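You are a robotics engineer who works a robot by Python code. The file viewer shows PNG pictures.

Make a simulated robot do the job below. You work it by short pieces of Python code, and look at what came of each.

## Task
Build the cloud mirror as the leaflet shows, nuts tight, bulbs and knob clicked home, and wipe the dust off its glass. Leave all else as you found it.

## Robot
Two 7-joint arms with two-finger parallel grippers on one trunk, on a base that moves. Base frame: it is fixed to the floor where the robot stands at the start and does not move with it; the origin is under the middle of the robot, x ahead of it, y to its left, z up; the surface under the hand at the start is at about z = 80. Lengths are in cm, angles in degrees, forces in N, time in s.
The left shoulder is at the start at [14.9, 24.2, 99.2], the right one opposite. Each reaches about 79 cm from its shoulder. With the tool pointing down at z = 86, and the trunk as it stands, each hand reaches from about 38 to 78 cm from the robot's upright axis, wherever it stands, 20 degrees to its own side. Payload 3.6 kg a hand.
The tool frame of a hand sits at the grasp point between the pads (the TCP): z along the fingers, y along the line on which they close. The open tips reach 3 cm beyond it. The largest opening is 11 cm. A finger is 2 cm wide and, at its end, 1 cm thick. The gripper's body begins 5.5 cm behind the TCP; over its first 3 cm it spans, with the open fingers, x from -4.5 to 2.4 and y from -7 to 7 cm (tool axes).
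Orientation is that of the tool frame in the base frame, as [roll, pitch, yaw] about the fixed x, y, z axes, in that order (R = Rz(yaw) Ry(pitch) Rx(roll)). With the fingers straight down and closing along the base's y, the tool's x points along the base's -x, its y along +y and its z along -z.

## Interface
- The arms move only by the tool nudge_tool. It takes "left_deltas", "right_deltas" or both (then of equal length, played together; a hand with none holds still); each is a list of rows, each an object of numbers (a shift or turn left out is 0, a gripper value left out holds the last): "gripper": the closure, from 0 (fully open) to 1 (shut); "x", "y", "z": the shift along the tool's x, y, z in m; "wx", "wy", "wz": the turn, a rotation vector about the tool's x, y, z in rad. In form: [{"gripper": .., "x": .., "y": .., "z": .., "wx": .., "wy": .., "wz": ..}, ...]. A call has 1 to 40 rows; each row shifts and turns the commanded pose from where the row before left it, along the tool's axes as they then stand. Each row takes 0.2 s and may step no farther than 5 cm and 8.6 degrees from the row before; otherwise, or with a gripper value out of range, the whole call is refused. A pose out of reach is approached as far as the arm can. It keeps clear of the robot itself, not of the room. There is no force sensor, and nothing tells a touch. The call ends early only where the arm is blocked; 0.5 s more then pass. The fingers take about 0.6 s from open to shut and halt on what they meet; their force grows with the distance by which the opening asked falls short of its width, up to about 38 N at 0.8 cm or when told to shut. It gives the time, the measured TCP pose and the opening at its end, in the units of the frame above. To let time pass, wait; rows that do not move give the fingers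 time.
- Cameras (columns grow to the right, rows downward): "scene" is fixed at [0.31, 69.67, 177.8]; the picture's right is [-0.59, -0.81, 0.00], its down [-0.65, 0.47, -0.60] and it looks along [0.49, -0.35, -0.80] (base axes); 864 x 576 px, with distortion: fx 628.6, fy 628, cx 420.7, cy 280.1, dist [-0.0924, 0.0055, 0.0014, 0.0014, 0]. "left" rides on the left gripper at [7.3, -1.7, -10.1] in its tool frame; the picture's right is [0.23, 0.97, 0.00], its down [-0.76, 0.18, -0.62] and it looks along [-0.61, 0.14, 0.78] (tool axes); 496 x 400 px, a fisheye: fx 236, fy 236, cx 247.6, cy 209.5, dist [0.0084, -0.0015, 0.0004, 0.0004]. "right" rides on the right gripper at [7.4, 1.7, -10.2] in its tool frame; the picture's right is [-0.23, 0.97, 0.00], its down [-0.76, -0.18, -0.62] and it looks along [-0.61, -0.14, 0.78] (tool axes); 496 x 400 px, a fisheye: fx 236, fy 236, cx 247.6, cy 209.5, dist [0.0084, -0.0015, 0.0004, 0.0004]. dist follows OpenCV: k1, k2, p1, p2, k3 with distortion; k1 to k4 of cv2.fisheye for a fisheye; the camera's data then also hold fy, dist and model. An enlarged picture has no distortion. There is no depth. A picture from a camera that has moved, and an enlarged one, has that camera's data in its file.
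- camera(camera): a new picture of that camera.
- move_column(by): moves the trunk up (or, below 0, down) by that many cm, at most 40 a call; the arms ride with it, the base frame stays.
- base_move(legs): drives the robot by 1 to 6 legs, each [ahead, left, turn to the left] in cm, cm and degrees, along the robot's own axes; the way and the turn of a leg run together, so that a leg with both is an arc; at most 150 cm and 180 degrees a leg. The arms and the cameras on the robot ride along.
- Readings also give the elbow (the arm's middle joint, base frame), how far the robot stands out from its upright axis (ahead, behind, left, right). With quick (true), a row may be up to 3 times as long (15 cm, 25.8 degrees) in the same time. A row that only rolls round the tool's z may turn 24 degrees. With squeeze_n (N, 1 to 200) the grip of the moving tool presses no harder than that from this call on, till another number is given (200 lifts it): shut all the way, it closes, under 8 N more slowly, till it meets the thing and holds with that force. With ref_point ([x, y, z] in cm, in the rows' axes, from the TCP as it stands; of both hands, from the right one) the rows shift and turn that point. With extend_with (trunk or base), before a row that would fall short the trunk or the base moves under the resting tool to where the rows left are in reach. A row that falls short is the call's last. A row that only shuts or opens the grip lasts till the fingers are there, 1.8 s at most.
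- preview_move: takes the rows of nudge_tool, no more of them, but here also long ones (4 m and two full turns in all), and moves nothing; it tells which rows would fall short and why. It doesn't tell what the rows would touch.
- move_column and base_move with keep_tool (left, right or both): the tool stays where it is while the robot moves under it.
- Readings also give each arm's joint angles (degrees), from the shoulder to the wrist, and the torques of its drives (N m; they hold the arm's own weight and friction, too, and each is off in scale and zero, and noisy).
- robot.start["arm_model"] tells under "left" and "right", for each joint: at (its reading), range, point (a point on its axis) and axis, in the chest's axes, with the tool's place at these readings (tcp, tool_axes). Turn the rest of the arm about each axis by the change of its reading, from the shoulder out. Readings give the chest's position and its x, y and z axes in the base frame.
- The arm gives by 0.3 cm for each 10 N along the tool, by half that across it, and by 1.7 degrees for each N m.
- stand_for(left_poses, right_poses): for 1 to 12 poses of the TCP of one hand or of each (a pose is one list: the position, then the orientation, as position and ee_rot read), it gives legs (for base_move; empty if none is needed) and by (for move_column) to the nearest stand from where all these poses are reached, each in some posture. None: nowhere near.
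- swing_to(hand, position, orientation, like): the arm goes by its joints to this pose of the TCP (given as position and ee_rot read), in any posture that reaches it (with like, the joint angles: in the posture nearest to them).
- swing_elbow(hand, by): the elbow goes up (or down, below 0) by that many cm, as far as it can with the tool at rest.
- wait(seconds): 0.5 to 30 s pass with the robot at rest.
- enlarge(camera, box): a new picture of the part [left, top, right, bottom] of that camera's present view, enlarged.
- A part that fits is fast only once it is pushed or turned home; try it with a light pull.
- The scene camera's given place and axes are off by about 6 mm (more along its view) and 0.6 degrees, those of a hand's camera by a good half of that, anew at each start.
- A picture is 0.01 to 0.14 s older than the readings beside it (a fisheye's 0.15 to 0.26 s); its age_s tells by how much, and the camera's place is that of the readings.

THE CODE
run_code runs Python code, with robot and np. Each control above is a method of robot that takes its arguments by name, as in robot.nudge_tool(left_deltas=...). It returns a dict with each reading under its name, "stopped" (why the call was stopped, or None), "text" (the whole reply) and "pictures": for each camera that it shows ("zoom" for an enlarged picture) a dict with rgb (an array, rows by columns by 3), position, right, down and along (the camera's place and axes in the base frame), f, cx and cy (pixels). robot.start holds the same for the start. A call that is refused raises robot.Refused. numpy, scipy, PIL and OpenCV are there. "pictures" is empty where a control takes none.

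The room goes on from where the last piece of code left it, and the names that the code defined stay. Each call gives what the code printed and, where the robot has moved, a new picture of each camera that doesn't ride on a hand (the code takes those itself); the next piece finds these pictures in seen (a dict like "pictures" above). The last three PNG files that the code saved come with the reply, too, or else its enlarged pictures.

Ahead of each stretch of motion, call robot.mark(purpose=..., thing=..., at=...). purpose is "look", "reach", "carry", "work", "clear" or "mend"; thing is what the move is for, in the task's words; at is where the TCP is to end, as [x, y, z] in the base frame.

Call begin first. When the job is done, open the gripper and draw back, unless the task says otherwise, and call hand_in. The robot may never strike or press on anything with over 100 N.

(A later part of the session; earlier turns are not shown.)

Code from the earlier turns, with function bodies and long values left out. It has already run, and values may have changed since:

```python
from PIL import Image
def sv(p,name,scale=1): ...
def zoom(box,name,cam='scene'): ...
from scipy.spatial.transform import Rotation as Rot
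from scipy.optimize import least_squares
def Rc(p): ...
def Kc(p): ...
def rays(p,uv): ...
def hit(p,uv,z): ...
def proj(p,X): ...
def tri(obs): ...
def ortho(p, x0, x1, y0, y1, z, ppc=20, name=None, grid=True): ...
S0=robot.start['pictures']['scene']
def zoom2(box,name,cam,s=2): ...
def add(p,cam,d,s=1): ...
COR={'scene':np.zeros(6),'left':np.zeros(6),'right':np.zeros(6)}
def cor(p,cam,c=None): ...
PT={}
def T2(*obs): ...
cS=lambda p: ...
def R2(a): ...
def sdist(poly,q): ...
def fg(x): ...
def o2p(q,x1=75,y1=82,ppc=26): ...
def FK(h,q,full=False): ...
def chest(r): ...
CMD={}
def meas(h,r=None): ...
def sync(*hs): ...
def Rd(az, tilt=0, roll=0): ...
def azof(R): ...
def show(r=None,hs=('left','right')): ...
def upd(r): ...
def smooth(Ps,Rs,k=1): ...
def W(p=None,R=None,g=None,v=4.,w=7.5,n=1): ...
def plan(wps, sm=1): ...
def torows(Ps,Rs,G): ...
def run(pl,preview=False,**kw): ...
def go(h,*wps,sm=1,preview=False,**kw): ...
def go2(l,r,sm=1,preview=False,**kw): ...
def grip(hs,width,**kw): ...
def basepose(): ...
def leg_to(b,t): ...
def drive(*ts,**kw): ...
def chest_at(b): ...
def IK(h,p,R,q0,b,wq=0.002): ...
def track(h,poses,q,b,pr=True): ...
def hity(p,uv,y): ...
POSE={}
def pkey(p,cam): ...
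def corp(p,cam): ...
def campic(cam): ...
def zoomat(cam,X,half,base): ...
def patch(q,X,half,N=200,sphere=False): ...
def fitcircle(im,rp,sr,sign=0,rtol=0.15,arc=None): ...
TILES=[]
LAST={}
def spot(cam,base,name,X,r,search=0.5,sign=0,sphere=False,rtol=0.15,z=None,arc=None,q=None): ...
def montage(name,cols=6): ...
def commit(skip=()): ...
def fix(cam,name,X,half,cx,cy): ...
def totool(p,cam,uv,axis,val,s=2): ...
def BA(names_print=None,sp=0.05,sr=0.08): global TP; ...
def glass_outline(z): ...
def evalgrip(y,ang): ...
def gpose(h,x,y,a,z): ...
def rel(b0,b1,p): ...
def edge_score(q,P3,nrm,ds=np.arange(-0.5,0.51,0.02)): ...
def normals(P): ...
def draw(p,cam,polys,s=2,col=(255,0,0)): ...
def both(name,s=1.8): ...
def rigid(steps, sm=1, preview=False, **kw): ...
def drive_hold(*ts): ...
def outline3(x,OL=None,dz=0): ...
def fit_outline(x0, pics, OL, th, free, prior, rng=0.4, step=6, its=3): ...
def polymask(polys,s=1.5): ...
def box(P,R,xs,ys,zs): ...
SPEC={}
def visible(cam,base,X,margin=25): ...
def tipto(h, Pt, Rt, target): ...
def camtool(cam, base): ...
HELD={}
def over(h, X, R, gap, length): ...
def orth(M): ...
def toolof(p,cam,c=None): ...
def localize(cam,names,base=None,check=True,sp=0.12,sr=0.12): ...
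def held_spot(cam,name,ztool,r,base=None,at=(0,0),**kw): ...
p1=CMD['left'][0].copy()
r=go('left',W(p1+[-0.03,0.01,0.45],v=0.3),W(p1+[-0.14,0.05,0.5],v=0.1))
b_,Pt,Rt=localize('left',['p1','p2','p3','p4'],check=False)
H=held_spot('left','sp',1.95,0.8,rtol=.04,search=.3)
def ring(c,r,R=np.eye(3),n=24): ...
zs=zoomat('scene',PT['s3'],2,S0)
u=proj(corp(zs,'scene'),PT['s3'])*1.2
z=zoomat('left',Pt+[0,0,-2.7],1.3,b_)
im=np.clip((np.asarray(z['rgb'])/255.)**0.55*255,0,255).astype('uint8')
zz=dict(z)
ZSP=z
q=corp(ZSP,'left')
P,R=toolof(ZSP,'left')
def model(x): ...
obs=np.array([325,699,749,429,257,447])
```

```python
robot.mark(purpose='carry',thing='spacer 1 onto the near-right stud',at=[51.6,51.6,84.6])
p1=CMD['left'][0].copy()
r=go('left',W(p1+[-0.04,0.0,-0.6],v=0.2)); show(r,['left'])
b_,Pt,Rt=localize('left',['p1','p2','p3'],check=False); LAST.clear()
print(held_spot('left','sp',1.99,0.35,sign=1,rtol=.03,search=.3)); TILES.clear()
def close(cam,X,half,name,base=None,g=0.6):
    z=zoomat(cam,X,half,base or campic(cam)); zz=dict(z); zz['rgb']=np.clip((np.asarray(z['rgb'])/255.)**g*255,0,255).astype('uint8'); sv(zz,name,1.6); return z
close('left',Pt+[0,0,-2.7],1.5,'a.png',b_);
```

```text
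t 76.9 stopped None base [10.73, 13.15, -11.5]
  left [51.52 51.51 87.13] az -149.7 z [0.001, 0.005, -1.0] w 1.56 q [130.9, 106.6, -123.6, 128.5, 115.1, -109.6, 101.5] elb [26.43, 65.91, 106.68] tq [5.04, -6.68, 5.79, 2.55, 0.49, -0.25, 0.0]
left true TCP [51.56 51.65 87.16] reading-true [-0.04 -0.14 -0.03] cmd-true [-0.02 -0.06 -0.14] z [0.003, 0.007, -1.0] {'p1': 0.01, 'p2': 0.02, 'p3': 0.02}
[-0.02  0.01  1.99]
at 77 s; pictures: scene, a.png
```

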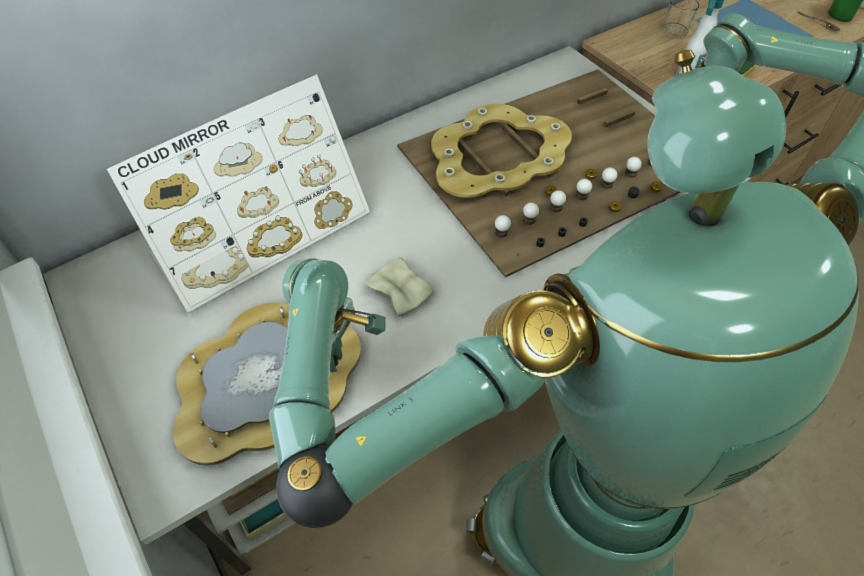

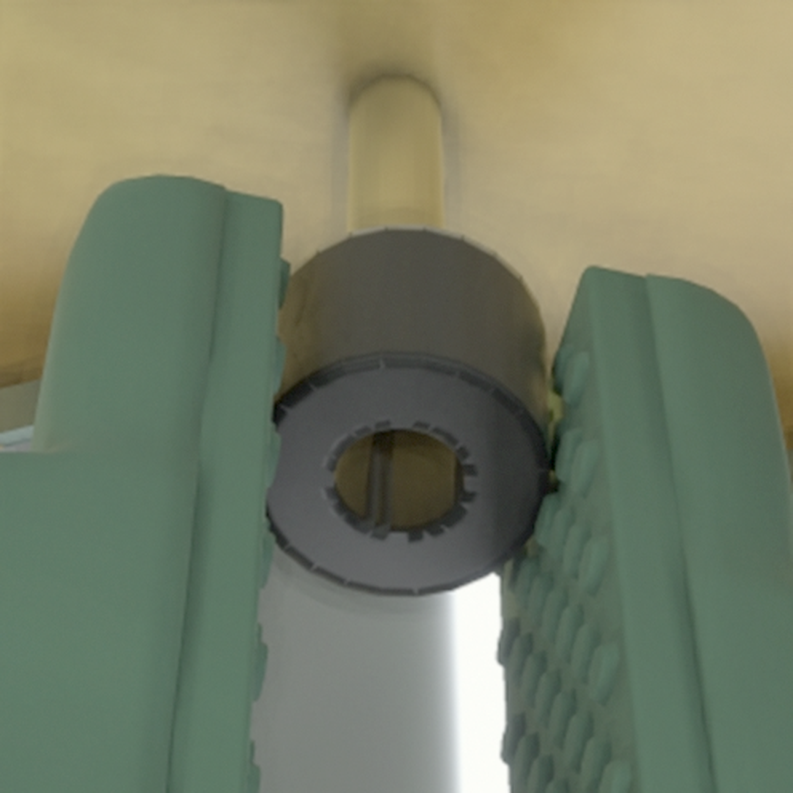

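```python
p1=CMD['left'][0].copy()
r=go('left',W(p1+[0,0,-2.55],v=0.6)); show(r,['left'])
b_,Pt,Rt=localize('left',['p1','p2','p3'],check=False); LAST.clear(); TILES.clear()
print(held_spot('left','sp',1.99,0.35,sign=1,rtol=.03,search=.3)); TILES.clear()
close('left',Pt+[0,0,-2.5],2,'a.png',b_)
if abs(CMD['left'][0][2]-Pt[2])<0.3:
    robot.mark(purpose='clear',thing='spacer 1',at=[51.5,51.5,91])
    p1=CMD['left'][0].copy()
    r=go('left',W(g=2.3,n=2),sm=0)
    robot.mark(purpose='reach',thing='spacer 2',at=[51.8,3.1,84.0])
    r=go('left',W(p1+[0,0,4],v=1.5),W(p1+[0.5,-3,7],v=3),W(PT['s2']+[0,3,8.5],Rd(174),g=3.2),W(PT['s2']+[0,0,5.3],v=2)); show(r,['left'])
    b_,Pt,Rt=localize('left',['s2','s3','s4','b3','b4']); montage('b.png',5)
    zoom([300,335,372,385],'c.png')
```

```text
t 78.8 stopped None base [10.72, 13.15, -11.5]
  left [51.7  51.57 84.51] az -149.7 z [-0.0, 0.004, -1.0] w 1.56 q [122.3, 104.4, -122.7, 127.0, 108.1, -99.0, 97.1] elb [26.84, 66.44, 108.04] tq [5.53, -4.94, 5.97, 2.04, 0.23, -0.27, 0.06]
left true TCP [51.58 51.68 84.48] reading-true [ 0.12 -0.11  0.03] cmd-true [-0.04 -0.09 -0.01] z [0.001, 0.007, -1.0] {'p1': 0.02, 'p2': 0.02, 'p3': 0.23}
[ 0.1  -0.01  1.99]
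t 83.9 stopped None base [10.72, 13.15, -11.5]
  left [51.87  3.17 87.22] az 174.3 z [-0.003, 0.002, -1.0] w 3.23 q [107.4, 9.0, -105.2, 102.6, 118.3, -89.1, 124.8] elb [55.9, 30.82, 113.48] tq [15.7, 0.0, 6.58, 1.12, 0.29, -0.2, 0.07]
left true TCP [51.91  3.25 87.28] reading-true [-0.04 -0.08 -0.06] cmd-true [-0.08 -0.17 -0.09] z [-0.001, 0.002, -1.0] {'s2': 0.01, 's3': 0.02, 's4': 0.01, 'b3': 0.02, 'b4': 0.01}
at 84 s; pictures: scene, a.png, b.png, c.png
```

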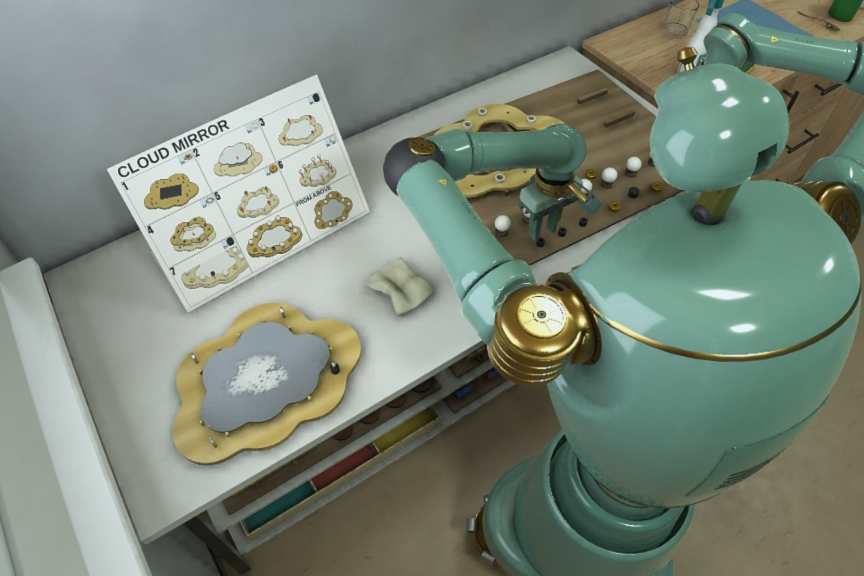

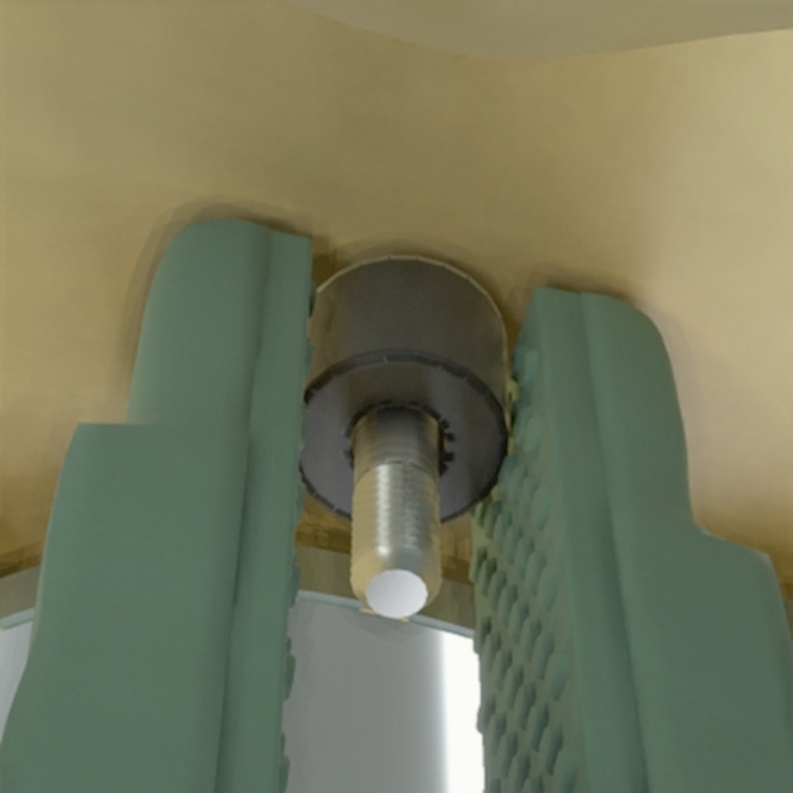

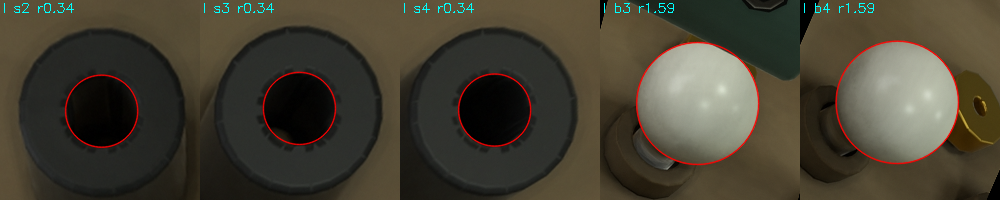

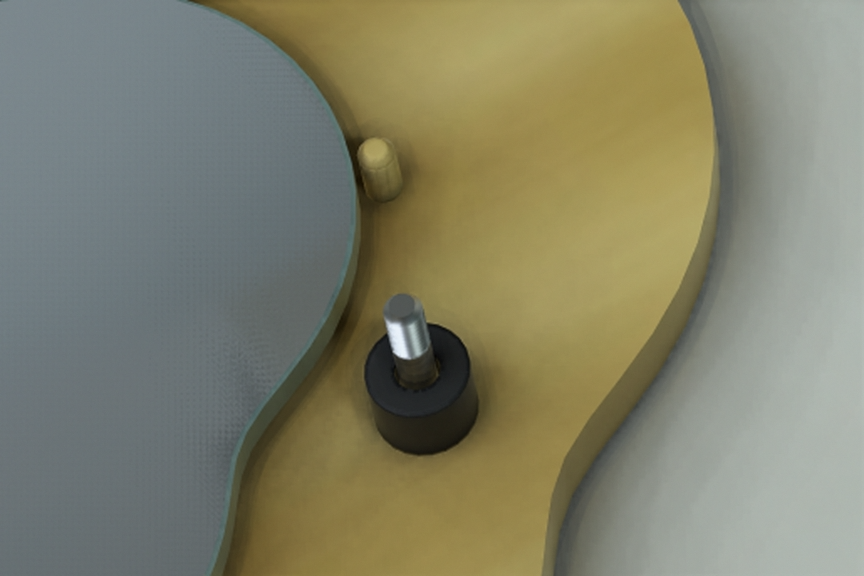

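```python
commit()
def plate_shift(names='ABCD'):
    out={n:(spot('scene',S0,n,PT[n],0.2,0.25,rtol=.1)-PT[n])[:2].round(2).tolist() for n in names}
    for n in names: LAST.pop(('scene',n),None); TILES.pop()
    print('plate shift',out)
plate_shift()
def pick_spacer(n,Pt,Rt,lm):
    p=tipto('left',Pt,Rt,np.r_[PT[n][:2],81.0])
    r=go('left',W(p,v=1.0),W(g=0,n=3),squeeze_n=12)
    b_,Pt,Rt=localize('left',lm); LAST.clear()
    zt=float((Rt.T@(PT[n]-Pt))[2]); HELD['left']=held_spot('left','sp',zt,0.35,sign=1,rtol=.04,search=.3)
    print('w',r['left_grip_width'],'held',HELD['left'],'by place',Rt.T@(PT[n]-Pt))
def to_stud(n,az,lm):
    R=Rd(az); p=over('left',PT[n],R,2.0,1.3); p0=CMD['left'][0]
    r=go('left',W(p0+[0,0,2.5],v=1.0),W(p0+[1,3,7.5],v=3),W(p+[0,0,3],R),W(p,v=1.0)); show(r,['left'])
    return aim(n,lm)
def aim(n,lm,check=True):
    b_,Pt,Rt=localize('left',lm,check=check)
    HELD['left']=held_spot('left','sp',HELD['left'][2],0.35,sign=1,rtol=.04,search=.3)
    e=PT[n]-(Pt+Rt@(HELD['left']+[0,0,1.3])); print('held',HELD['left'],'to go',e); return b_,e
pick_spacer('s2',Pt,Rt,['s3','s4','b3','b4','n3'])
robot.mark(purpose='carry',thing='spacer 2 to the far-right stud',at=[66.6,53.4,84.6])
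b_,e=to_stud('B',145,['B','A','C','p2','p3','p4','p5','p6','p7'])
sv(b_,'a.png',2); montage('b.png',7)
```

```text
plate shift {'A': [-0.02, 0.01], 'B': [0.0, -0.0], 'C': [0.0, -0.01], 'D': [-0.01, 0.01]}
left true TCP [51.8   2.98 83.89] reading-true [ 0.08 -0.1   0.07] cmd-true [-0.05 -0.07  0.02] z [0.0, -0.001, -1.0] {'s3': 0.02, 's4': 0.01}
w 1.57 held [-0.03  0.05  1.99] by place [-0.02  0.11  1.99]
t 91.1 stopped None base [10.72, 13.15, -11.5]
  left [66.45 53.51 89.86] az 145.1 z [-0.003, 0.004, -1.0] w 1.53 q [103.5, 80.0, -96.2, 93.5, 121.7, -102.6, 22.4] elb [39.49, 62.98, 111.65] tq [11.16, -1.39, 6.51, 0.91, 0.29, -0.25, 0.02]
left true TCP [66.48 53.51 89.95] reading-true [-0.03 -0.   -0.09] cmd-true [ 0.01 -0.11 -0.18] z [0.002, 0.004, -1.0] {'B': 0.42, 'C': 0.01, 'p2': 0.01, 'p3': 0.01, 'p4': 0.01, 'p5': 0.01, 'p6': 0.02, 'p7': 0.02}
held [0.02 0.02 1.99] to go [ 0.07 -0.12 -2.18]
at 91 s; pictures: scene, a.png, b.png
```

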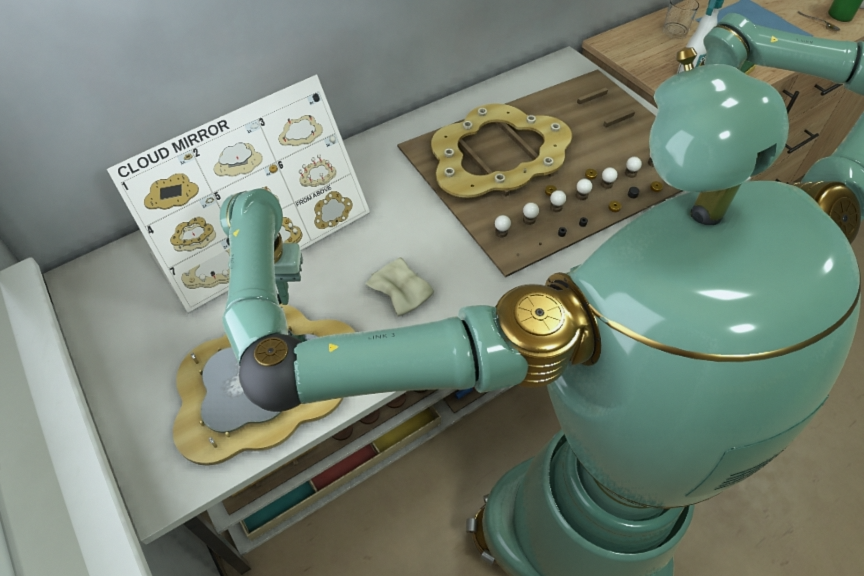

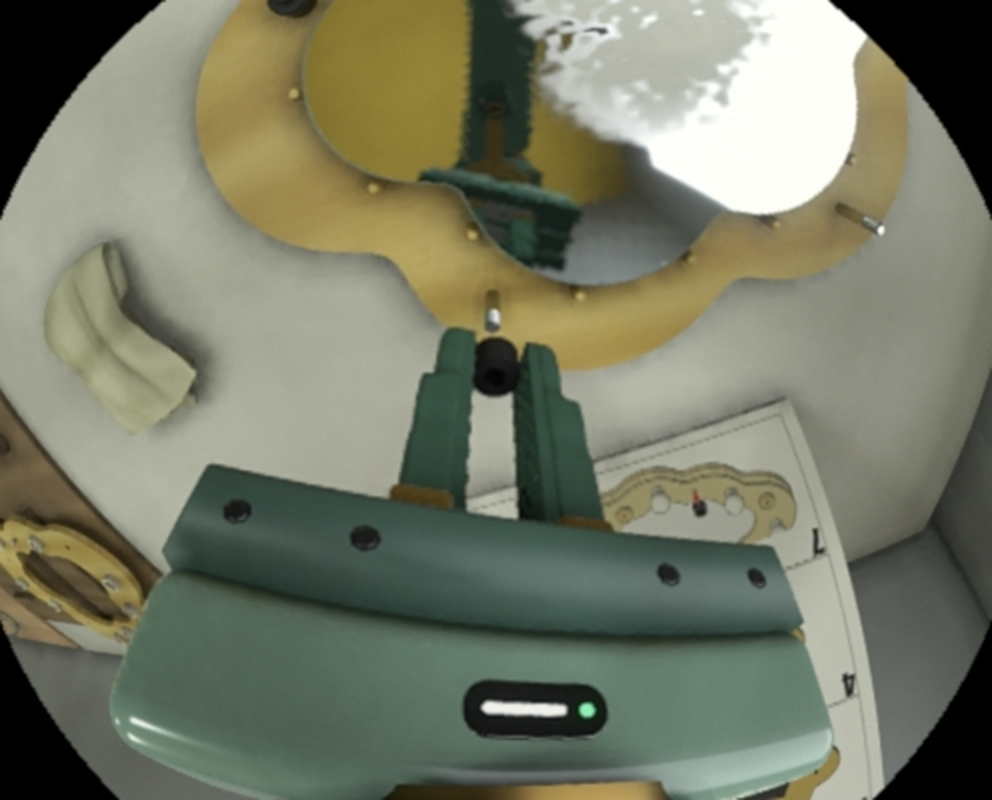

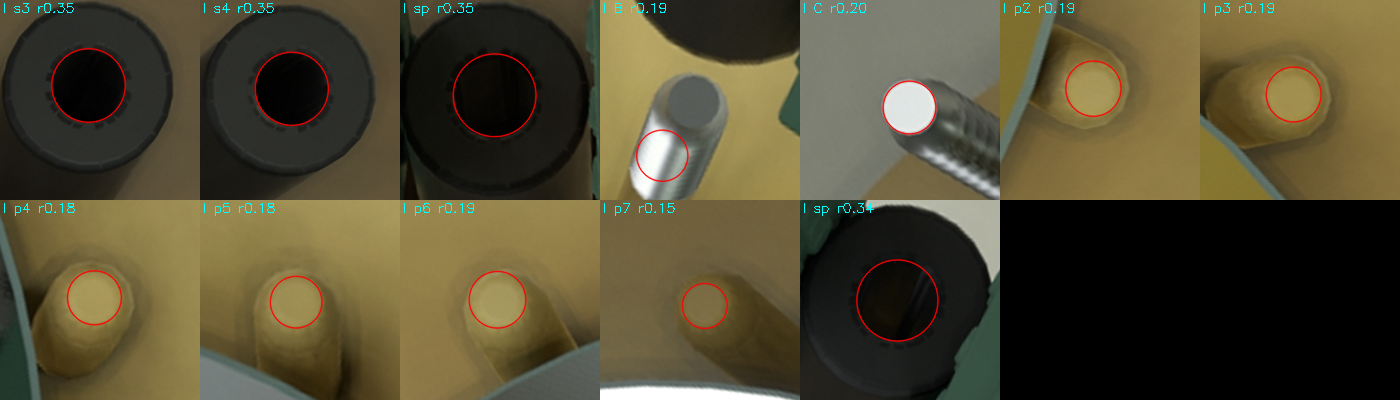

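```python
def localize(cam,names,base=None,check=True,sp=0.12,sr=0.12,verbose=True):
    base=campic(cam) if base is None else base; obs={}; POSE.pop(pkey(base,cam),None); tile={}
    for n in names:
        if check and not visible(cam,base,PT[n]): continue
        if spot(cam,base,n,PT[n],**SPEC[n]) is not None: obs[n]=LAST[(cam,n)]; tile[n]=TILES.pop()
    Pm=meas(cam)[0]
    def f(c,raw=False):
        r=[]
        for z,_,n,uv in obs.values():
            q=cor(z,cam,COR[cam]+c); v=PT[n]-q['position']; e=np.cross(rays(q,uv)[0],v); r.append(np.linalg.norm(e) if raw else e/(0.015+0.001*np.linalg.norm(v)))
        return r if raw else np.r_[np.ravel(r),c/np.array([sr]*3+[sp]*3),(toolof(base,cam,c)[0]-Pm)/0.15]
    c=least_squares(f,np.zeros(6),loss='cauchy',f_scale=2).x; POSE[pkey(base,cam)]=c
    bad=[n for n,e in zip(obs,f(c,True)) if e>0.08]
    for n in bad:
        kw=dict(SPEC[n]); kw['search']=0.07; spot(cam,base,n,PT[n],z=obs[n][0],**kw); obs[n]=LAST[(cam,n)]; tile[n]=TILES.pop()
    if bad: c=least_squares(f,c,loss='cauchy',f_scale=2).x; POSE[pkey(base,cam)]=c
    TILES.extend(tile.values()); Pt,Rt=toolof(base,cam); res=dict(zip(obs,f(c,True)))
    for n in res:
        if res[n]>0.06 or n in bad: LAST.pop((cam,n),None)
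    if verbose: print(cam,'true TCP',Pt,'reading-true',Pm-Pt,'cmd-true',CMD[cam][0]-Pt,'z',Rt[:,2].round(3).tolist(),{n:round(float(e),2) for n,e in res.items()})
    return base,Pt,Rt
lm=['B','C','p2','p3','p4','p5','p6','p7']; TILES.clear()
b_,e=aim('B',lm); commit()
def down_on(n,lm,e):
    r=go('left',W(CMD['left'][0]+e+[0,0,0.4],v=0.6))
    b_,e=aim(n,[k for k in lm if k!=n]); commit()
    p=CMD['left'][0]+e
    r=go('left',W(p+[0,0,0.1],v=0.15),W(p+[0,0,-0.5],v=0.25))
    b_,Pt,Rt=localize('left',[k for k in lm if k!=n]); LAST.clear()
    return b_,Pt,Rt
b_,Pt,Rt=down_on('B',lm,e); show(hs=['left'])
close('left',Pt+[0,0,-2.7],1.5,'a.png',b_); montage('b.png',8)
```

```text
left true TCP [66.48 53.52 89.95] reading-true [-0.03 -0.01 -0.09] cmd-true [ 0.01 -0.12 -0.18] z [0.002, 0.003, -1.0] {'B': 0.0, 'C': 0.02, 'p2': 0.02, 'p3': 0.01, 'p4': 0.0, 'p5': 0.02, 'p6': 0.03, 'p7': 0.01}
held [0.02 0.01 1.99] to go [ 0.06 -0.13 -2.18]
left true TCP [66.55 53.36 88.01] reading-true [-0.    0.02  0.03] cmd-true [-0.   -0.09 -0.02] z [0.001, 0.005, -1.0] {'C': 0.02, 'p2': 0.02, 'p3': 0.01, 'p4': 0.01, 'p5': 0.02, 'p6': 0.01, 'p7': 0.02}
held [-0.42 -0.08  1.99] to go [-0.32  0.35 -0.24]
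left true TCP [66.25 53.73 87.6 ] reading-true [-0.06 -0.05 -0.02] cmd-true [-0.01 -0.11 -0.36] z [0.007, 0.004, -1.0] {'C': 0.01, 'p2': 0.01, 'p3': 0.01, 'p4': 0.02, 'p5': 0.01, 'p6': 0.01, 'p7': 0.02}
t 94.2 stopped None base [10.73, 13.15, -11.5]
  left [66.19 53.68 87.58] az 145.1 z [0.003, 0.002, -1.0] w 1.53 q [100.4, 80.2, -96.6, 93.4, 118.7, -97.6, 19.8] elb [39.23, 63.13, 110.99] tq [7.95, -0.33, 3.79, 1.14, 0.43, -0.41, -0.02]
at 94 s; pictures: scene, a.png, b.png
```

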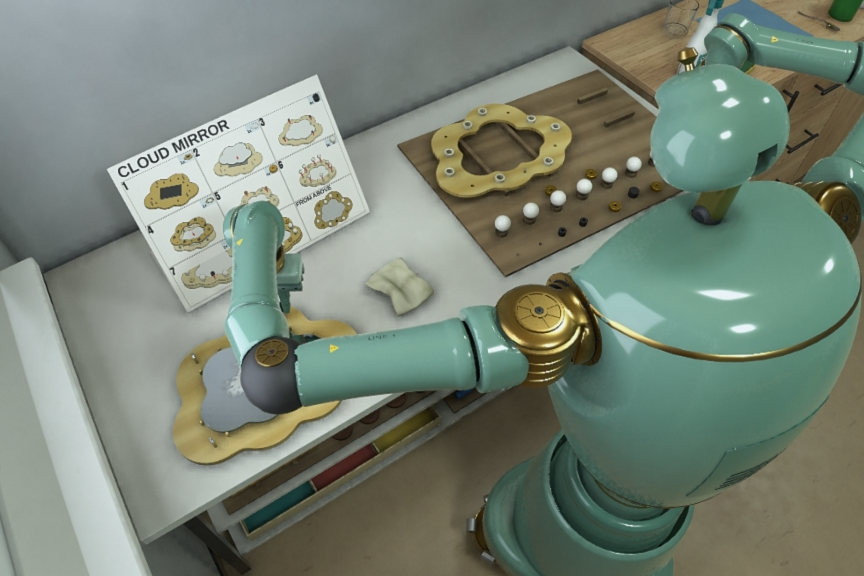

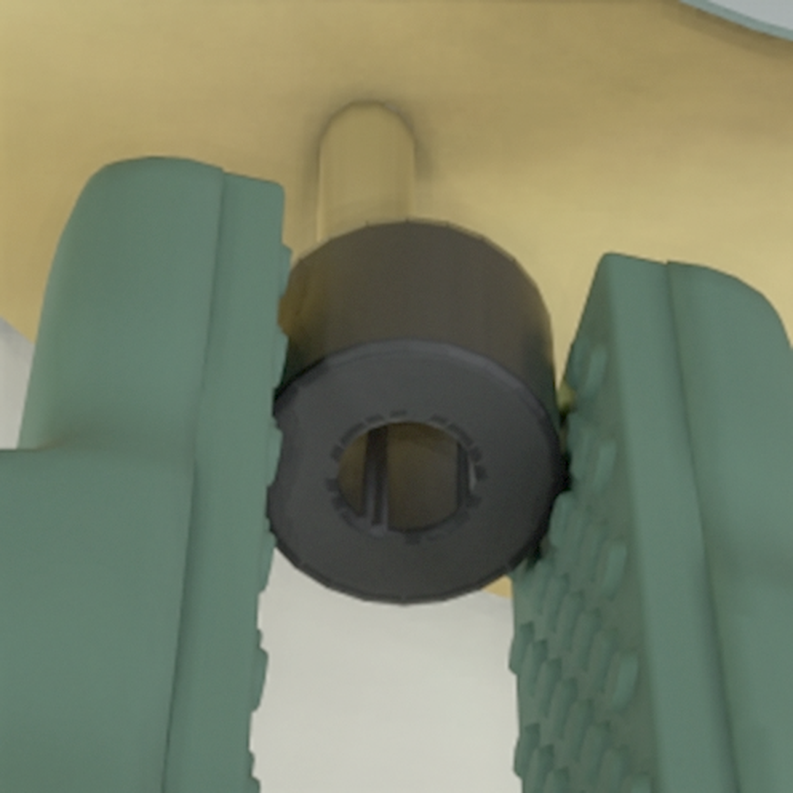

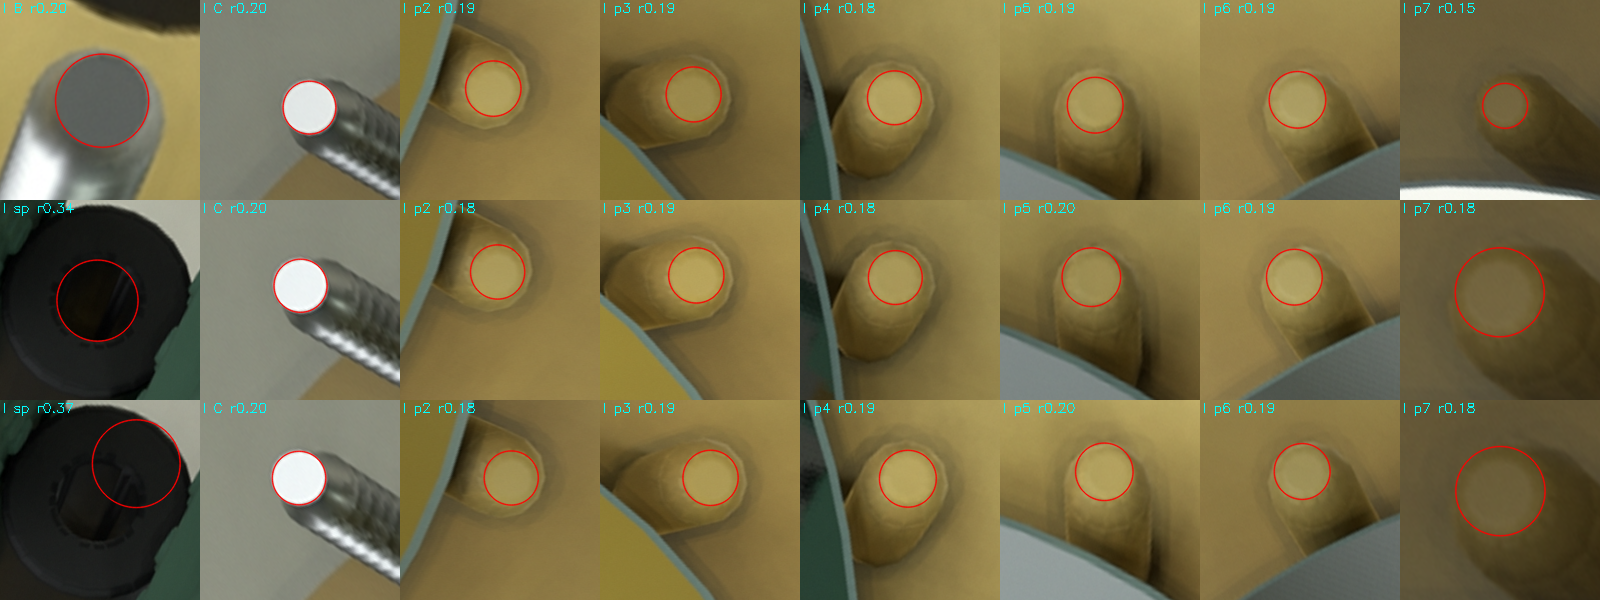

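```python
robot.mark(purpose='mend',thing='spacer 2 onto the far-right stud',at=[66.55,53.4,88])
p1=CMD['left'][0].copy()
r=go('left',W(p1+[0,0,0.5],v=0.3),W(p1+[0.31,-0.31,0.7],v=0.2))
def held_robust(cam,H0,r,search=0.2,**kw):
    Hs=[held_spot(cam,'held',H0[2],r,at=H0[:2],search=search,**kw) for _ in range(2)]; TILES.pop()
    H=np.mean(Hs,0)
    if np.abs(Hs[0]-Hs[1]).max()>0.03 or np.abs(H-H0).max()>0.12: print('held part: doubtful',Hs,'was',H0); return H,False
    return H,True
b_,Pt,Rt=localize('left',lm[1:]); LAST.clear(); TILES.clear()
print(held_robust('left',np.array([0.02,0.01,1.99]),0.35,rtol=.03))
print(held_robust('left',np.array([0.02,0.01,1.99]),0.77,rtol=.03))
H=np.array([0.02,0.01,1.99]); print('to go',PT['B']-(Pt+Rt@(H+[0,0,1.3])))
z=zoomat('left',Pt+[0,0,-3],1.8,b_); z=dict(z); z['rgb']=np.clip((np.asarray(z['rgb'])/255.)**.6*255,0,255).astype('uint8')
Image.fromarray(draw(z,'left',[ring(PT['B']-[0,0,3.2],.3),ring(Pt+Rt@(H+[0,0,1.26]),.8),ring(Pt+Rt@H,.78),ring(Pt+Rt@H,.35)])).save('a.png'); montage('b.png',4)
```

```text
left true TCP [66.46 53.5  87.9 ] reading-true [ 0.17 -0.13  0.18] cmd-true [ 0.09 -0.19  0.04] z [0.001, 0.004, -1.0] {'C': 0.02, 'p2': 0.01, 'p3': 0.02, 'p4': 0.01, 'p5': 0.02, 'p6': 0.02, 'p7': 0.01}
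(array([0.01, 0.01, 1.99]), True)
(array([-0.02,  0.02,  1.99]), True)
to go [ 0.09 -0.11 -0.14]
at 96 s; pictures: scene, a.png, b.png
```

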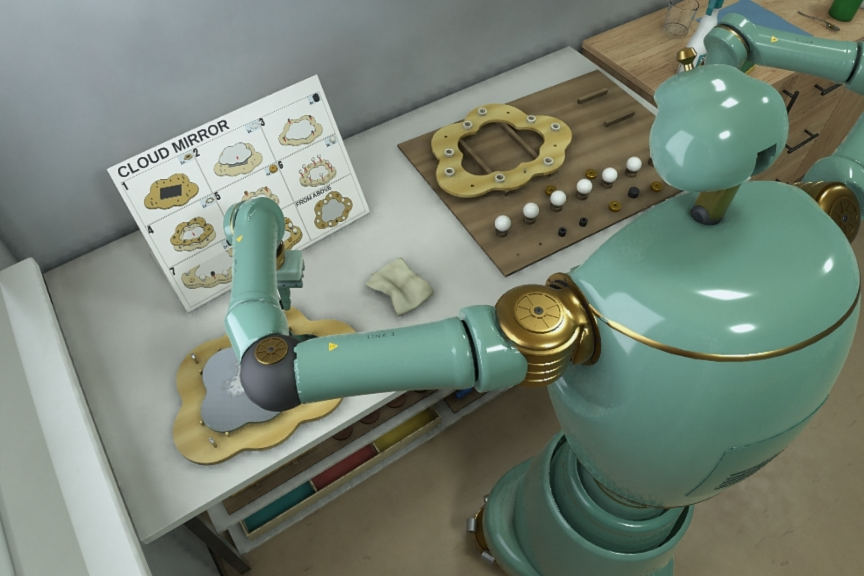

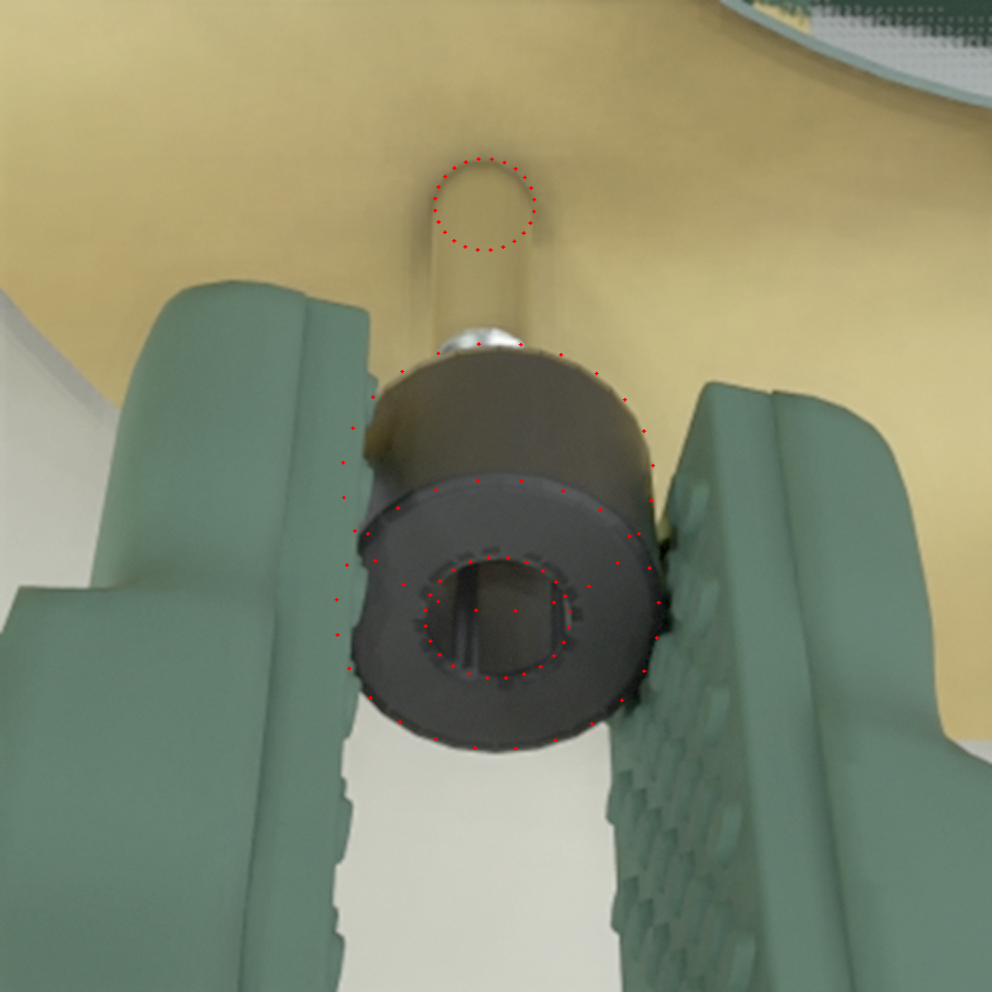

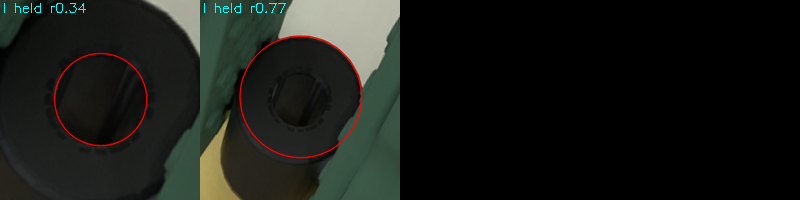

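```python
robot.mark(purpose='carry',thing='spacer 2 onto the far-right stud',at=[66.55,53.4,84.6])
p1=CMD['left'][0].copy()
r=go('left',W(p1+[0.03,-0.04,-0.1],v=0.1),W(p1+[0.03,-0.04,-0.7],v=0.2))
b_,Pt,Rt=localize('left',lm[1:]); LAST.clear(); TILES.clear()
def finish_spacer(Pt,nxt,nlm):
    if CMD['left'][0][2]-Pt[2]<-0.24: print('BLOCKED'); return None
    p1=CMD['left'][0].copy(); p1[2]+=84.58-Pt[2]
    r=go('left',W(p1,v=0.6),W(g=2.3,n=2)); print('end',r['left_position'],'cmd',p1,r['left_grip_width'])
    if nxt is None: return None
    robot.mark(purpose='reach',thing='spacer '+nxt[1],at=[float(PT[nxt][0]),float(PT[nxt][1]),84.0])
    r=go('left',W(p1+[0,0,4],v=1.5),W(p1+[-0.5,-3,7],v=3),W(PT[nxt]+[0,0,8.5],Rd(174),g=3.2),W(PT[nxt]+[0,0,5.3],v=1.5)); show(r,['left'])
    return localize('left',nlm)
o=finish_spacer(Pt,'s3',['s3','s4','b4','b5','n3'])
if o: b_,Pt,Rt=o; montage('b.png',5); zoom([235,295,379,391],'c.png'); plate_shift()
```

```text
left true TCP [66.58 53.36 87.19] reading-true [ 0.02 -0.02  0.02] cmd-true [-0.   -0.09  0.05] z [0.001, 0.003, -1.0] {'C': 0.02, 'p2': 0.02, 'p3': 0.01, 'p4': 0.01, 'p5': 0.02, 'p6': 0.01, 'p7': 0.01}
end [66.58, 53.38, 84.53] cmd [66.58 53.27 84.63] 2.31
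t 104.7 stopped None base [10.72, 13.15, -11.5]
  left [51.28 -2.37 87.16] az 174.3 z [-0.0, -0.003, -1.0] w 3.24 q [107.8, -1.1, -105.5, 91.7, 121.0, -88.3, 123.3] elb [54.75, 25.22, 113.66] tq [15.52, -0.78, 6.39, 0.4, 0.27, -0.2, 0.13]
left true TCP [51.36 -2.34 87.19] reading-true [-0.08 -0.03 -0.03] cmd-true [-0.13 -0.05 -0.  ] z [0.002, -0.0, -1.0] {'s3': 0.01, 's4': 0.01, 'b4': 0.01, 'b5': 0.0, 'n3': 0.02}
plate shift {'A': [-0.02, 0.01], 'B': [0.0, -0.0], 'C': [0.0, -0.01], 'D': [-0.01, 0.01]}
at 105 s; pictures: scene, b.png, c.png
```

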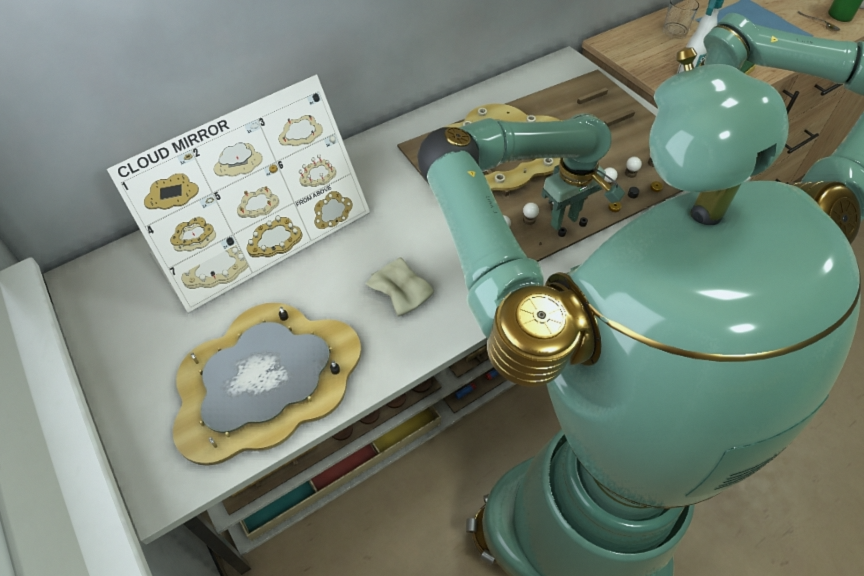

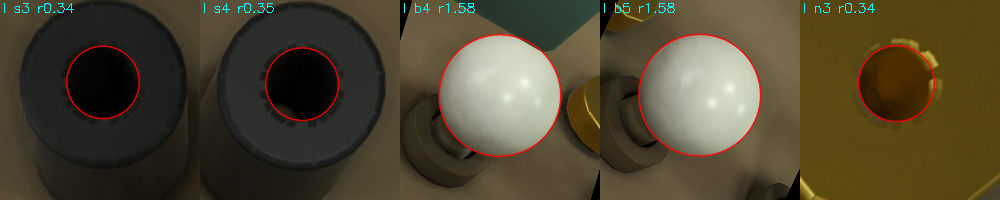

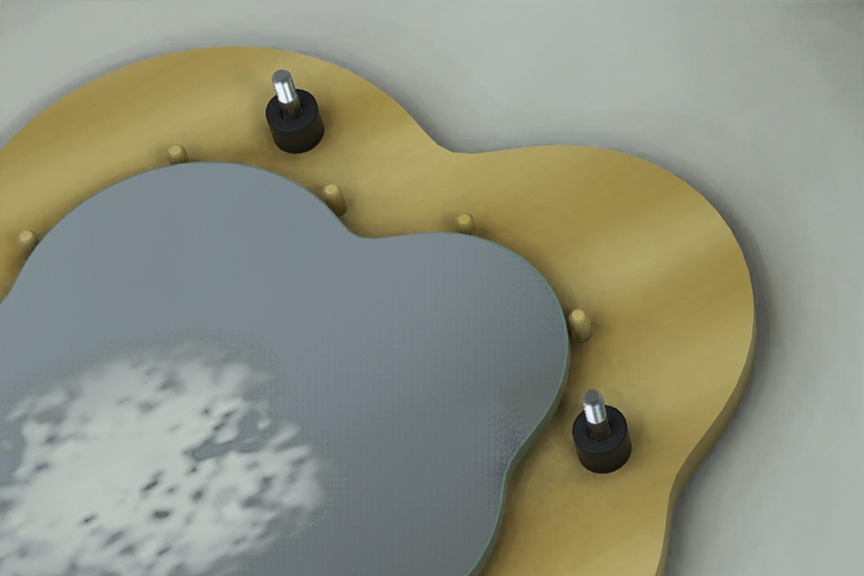

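```python
commit(); BA(['A','B','C','D']+['p%d'%i for i in range(1,11)],sp=0.1,sr=0.1)
Pt,Rt=toolof(b_,'left')
def aim(n,lm,check=True,measure=True):
    b_,Pt,Rt=localize('left',lm,check=check)
    if measure:
        H,ok=held_robust('left',HELD['left'],0.35,rtol=.03,search=0.15)
        if ok: HELD['left']=H
    e=PT[n]-(Pt+Rt@(HELD['left']+[0,0,1.27])); print('held',HELD['left'],'to go',e); return b_,e
def pick_spacer(n,Pt,Rt,lm):
    p=tipto('left',Pt,Rt,np.r_[PT[n][:2],81.0])
    r=go('left',W(p,v=1.0),W(g=0,n=3),squeeze_n=12)
    b_,Pt,Rt=localize('left',lm); LAST.clear()
    H0=Rt.T@(PT[n]-Pt); H0[1]=0; HELD['left'],ok=held_robust('left',H0,0.35,rtol=.03,search=.2)
    print('w',r['left_grip_width'],'held',HELD['left'],'by place',H0)
pick_spacer('s3',Pt,Rt,['s4','b5','b6','n3','n4'])
robot.mark(purpose='carry',thing='spacer 3 to the far-left stud',at=[67.3,70.7,84.6])
lm=['C','B','D','p4','p5','p6','p7','p8','p9','p10']
b_,e=to_stud('C',200,lm)
sv(b_,'a.png',2); montage('b.png',7)
```

```text
{'scene': [0.21, 0.21, -0.18, -0.31, 0.42, -0.35], 'left': [0.48, -0.01, 0.03, 0.04, -0.44, -0.96], 'right': [0.12, 0.03, 0.35, 0.06, -0.1, -0.34]} tips [0.97 5.56 2.99] 0.01
pose dev rms [0.02 0.03 0.03 0.04 0.07 0.05] max [0.04 0.1  0.06 0.09 0.12 0.09]
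A [51.5  51.57 84.4 ] [0.]
B [66.57 53.43 84.48] [0.01 0.  ]
C [67.32 70.73 84.37] [0.02 0.   0.01]
D [51.12 74.82 84.39] [0.01 0.  ]
p1 [49.14 58.04 82.36] [0.]
p2 [55.21 50.06 82.31] [0.01 0.   0.  ]
p3 [60.13 51.11 82.32] [0.01 0.   0.  ]
p4 [63.45 53.83 82.33] [0.01 0.   0.  ]
p5 [67.48 57.01 82.4 ] [0.01 0.01 0.02]
p6 [67.44 62.08 82.36] [0.02 0.01 0.  ]
p7 [66.87 66.37 82.35] [0.01 0.  ]
p8 [64.7  70.98 82.36] [0.]
p9 [55.83 74.97 82.36] [0.01 0.  ]
p10 [51.55 72.3  82.32] [0.01 0.  ]
left true TCP [51.24 -2.36 83.89] reading-true [ 0.11 -0.07 -0.05] cmd-true [-0.16 -0.09  0.12] z [-0.001, 0.002, -1.0] {'s4': 0.01, 'n3': 0.01}
w 1.54 held [-0.04 -0.05  1.98] by place [-0.    0.    1.98]
t 113.0 stopped None base [10.72, 13.15, -11.5]
  left [67.11 70.76 89.63] az -160.1 z [0.002, -0.001, -1.0] w 1.52 q [105.5, 79.6, -100.9, 58.0, 125.8, -100.6, 40.8] elb [39.51, 62.85, 111.59] tq [10.11, -1.5, 5.18, 1.01, 0.31, -0.23, 0.07]
left true TCP [67.24 71.   89.58] reading-true [-0.13 -0.24  0.05] cmd-true [ 0.02 -0.24  0.08] z [0.003, 0.0, -1.0] {'C': 0.02, 'B': 0.04, 'D': 0.01, 'p4': 0.04, 'p5': 0.01, 'p6': 0.02, 'p7': 0.01, 'p8': 0.01, 'p9': 0.03, 'p10': 0.03}
held [-0.06  0.01  1.98] to go [ 0.02 -0.29 -1.95]
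at 113 s; pictures: scene, a.png, b.png
```

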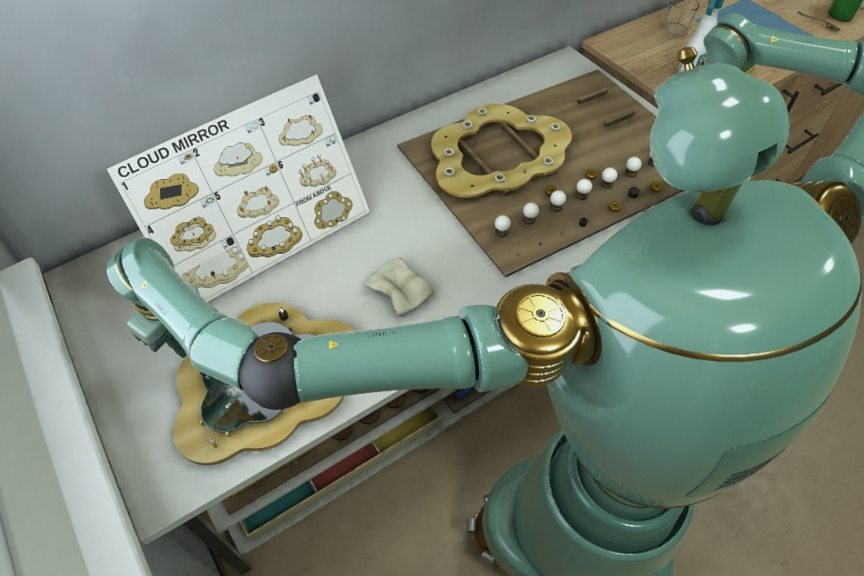

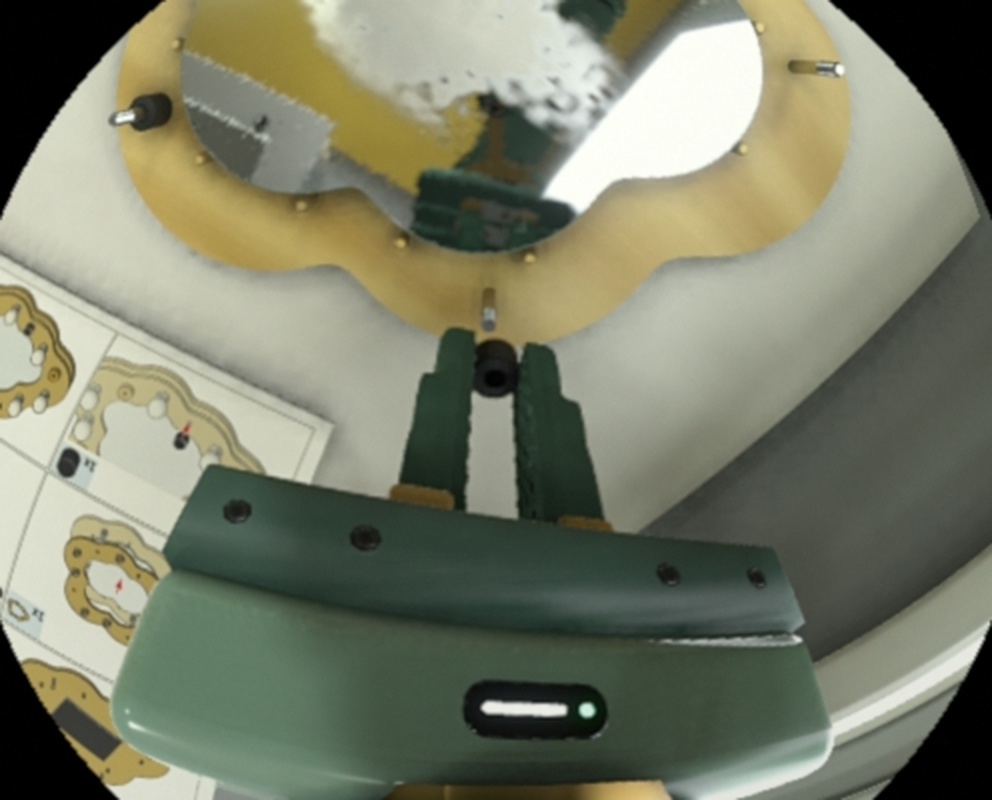

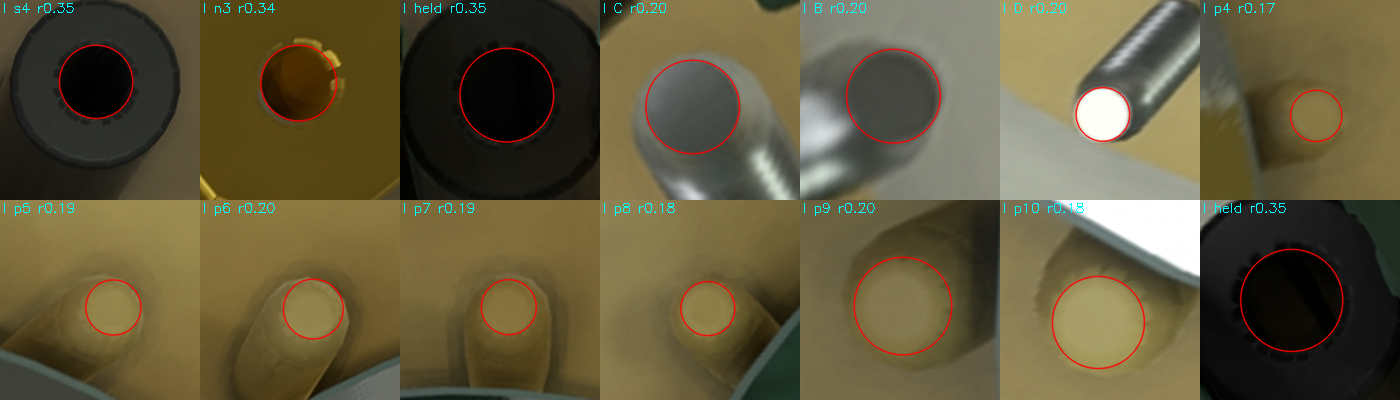

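```python
commit()
def down_on(n,lm,e):
    r=go('left',W(CMD['left'][0]+e+[0,0,0.9],v=0.6),W(CMD['left'][0]+e+[0,0,0.35],v=0.3))
    b_,e=aim(n,[k for k in lm if k!=n],measure=False); commit()
    if np.hypot(*e[:2])>0.2: print('too far off'); return None
    p=CMD['left'][0]+e
    r=go('left',W(p+[0,0,0.1],v=0.15),W(p+[0,0,-0.5],v=0.25))
    b_,Pt,Rt=localize('left',[k for k in lm if k!=n]); LAST.clear(); TILES.clear()
    return b_,Pt,Rt
o=down_on('C',lm,e)
if o:
    b_,Pt,Rt=o; close('left',Pt+[0,0,-2.7],1.5,'a.png',b_)
    o=finish_spacer(Pt,'s4',['s4','b5','b6','n3','n4'])
    if o: b_,Pt,Rt=o; montage('b.png',5); zoom([160,295,380,470],'c.png'); plate_shift()
```

```text
left true TCP [67.28 70.62 88.03] reading-true [-0.06 -0.11  0.07] cmd-true [ 0.   -0.15  0.03] z [0.003, 0.002, -1.0] {'B': 0.04, 'p5': 0.01, 'p6': 0.02, 'p7': 0.02, 'p8': 0.0, 'p9': 0.01, 'p10': 0.05}
held [-0.06  0.01  1.98] to go [-0.02  0.08 -0.4 ]
left true TCP [67.3  70.68 87.07] reading-true [-0.07 -0.12  0.11] cmd-true [-0.03 -0.13  0.08] z [0.002, 0.0, -1.0] {'p5': 0.02, 'p6': 0.02, 'p7': 0.01, 'p8': 0.02, 'p9': 0.03, 'p10': 0.07}
end [67.27, 70.65, 84.67] cmd [67.27 70.55 84.66] 2.34
t 124.7 stopped None base [10.73, 13.15, -11.5]
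  left [50.77 -7.82 87.09] az 174.5 z [0.001, 0.005, -1.0] w 3.24 q [102.1, -10.6, -100.3, 77.9, 121.1, -96.1, 123.5] elb [52.93, 20.71, 111.15] tq [15.79, -1.3, 6.19, 0.89, 0.28, -0.25, -0.04]
left true TCP [50.73 -7.86 87.17] reading-true [ 0.04  0.04 -0.08] cmd-true [-0.09 -0.01  0.06] z [0.002, 0.004, -1.0] {'s4': 0.01, 'b5': 0.01, 'b6': 0.01, 'n3': 0.02, 'n4': 0.01}
plate shift {'A': [-0.02, 0.01], 'B': [0.0, -0.0], 'C': [0.02, -0.0], 'D': [-0.01, 0.01]}
at 125 s; pictures: scene, a.png, b.png, c.png
```

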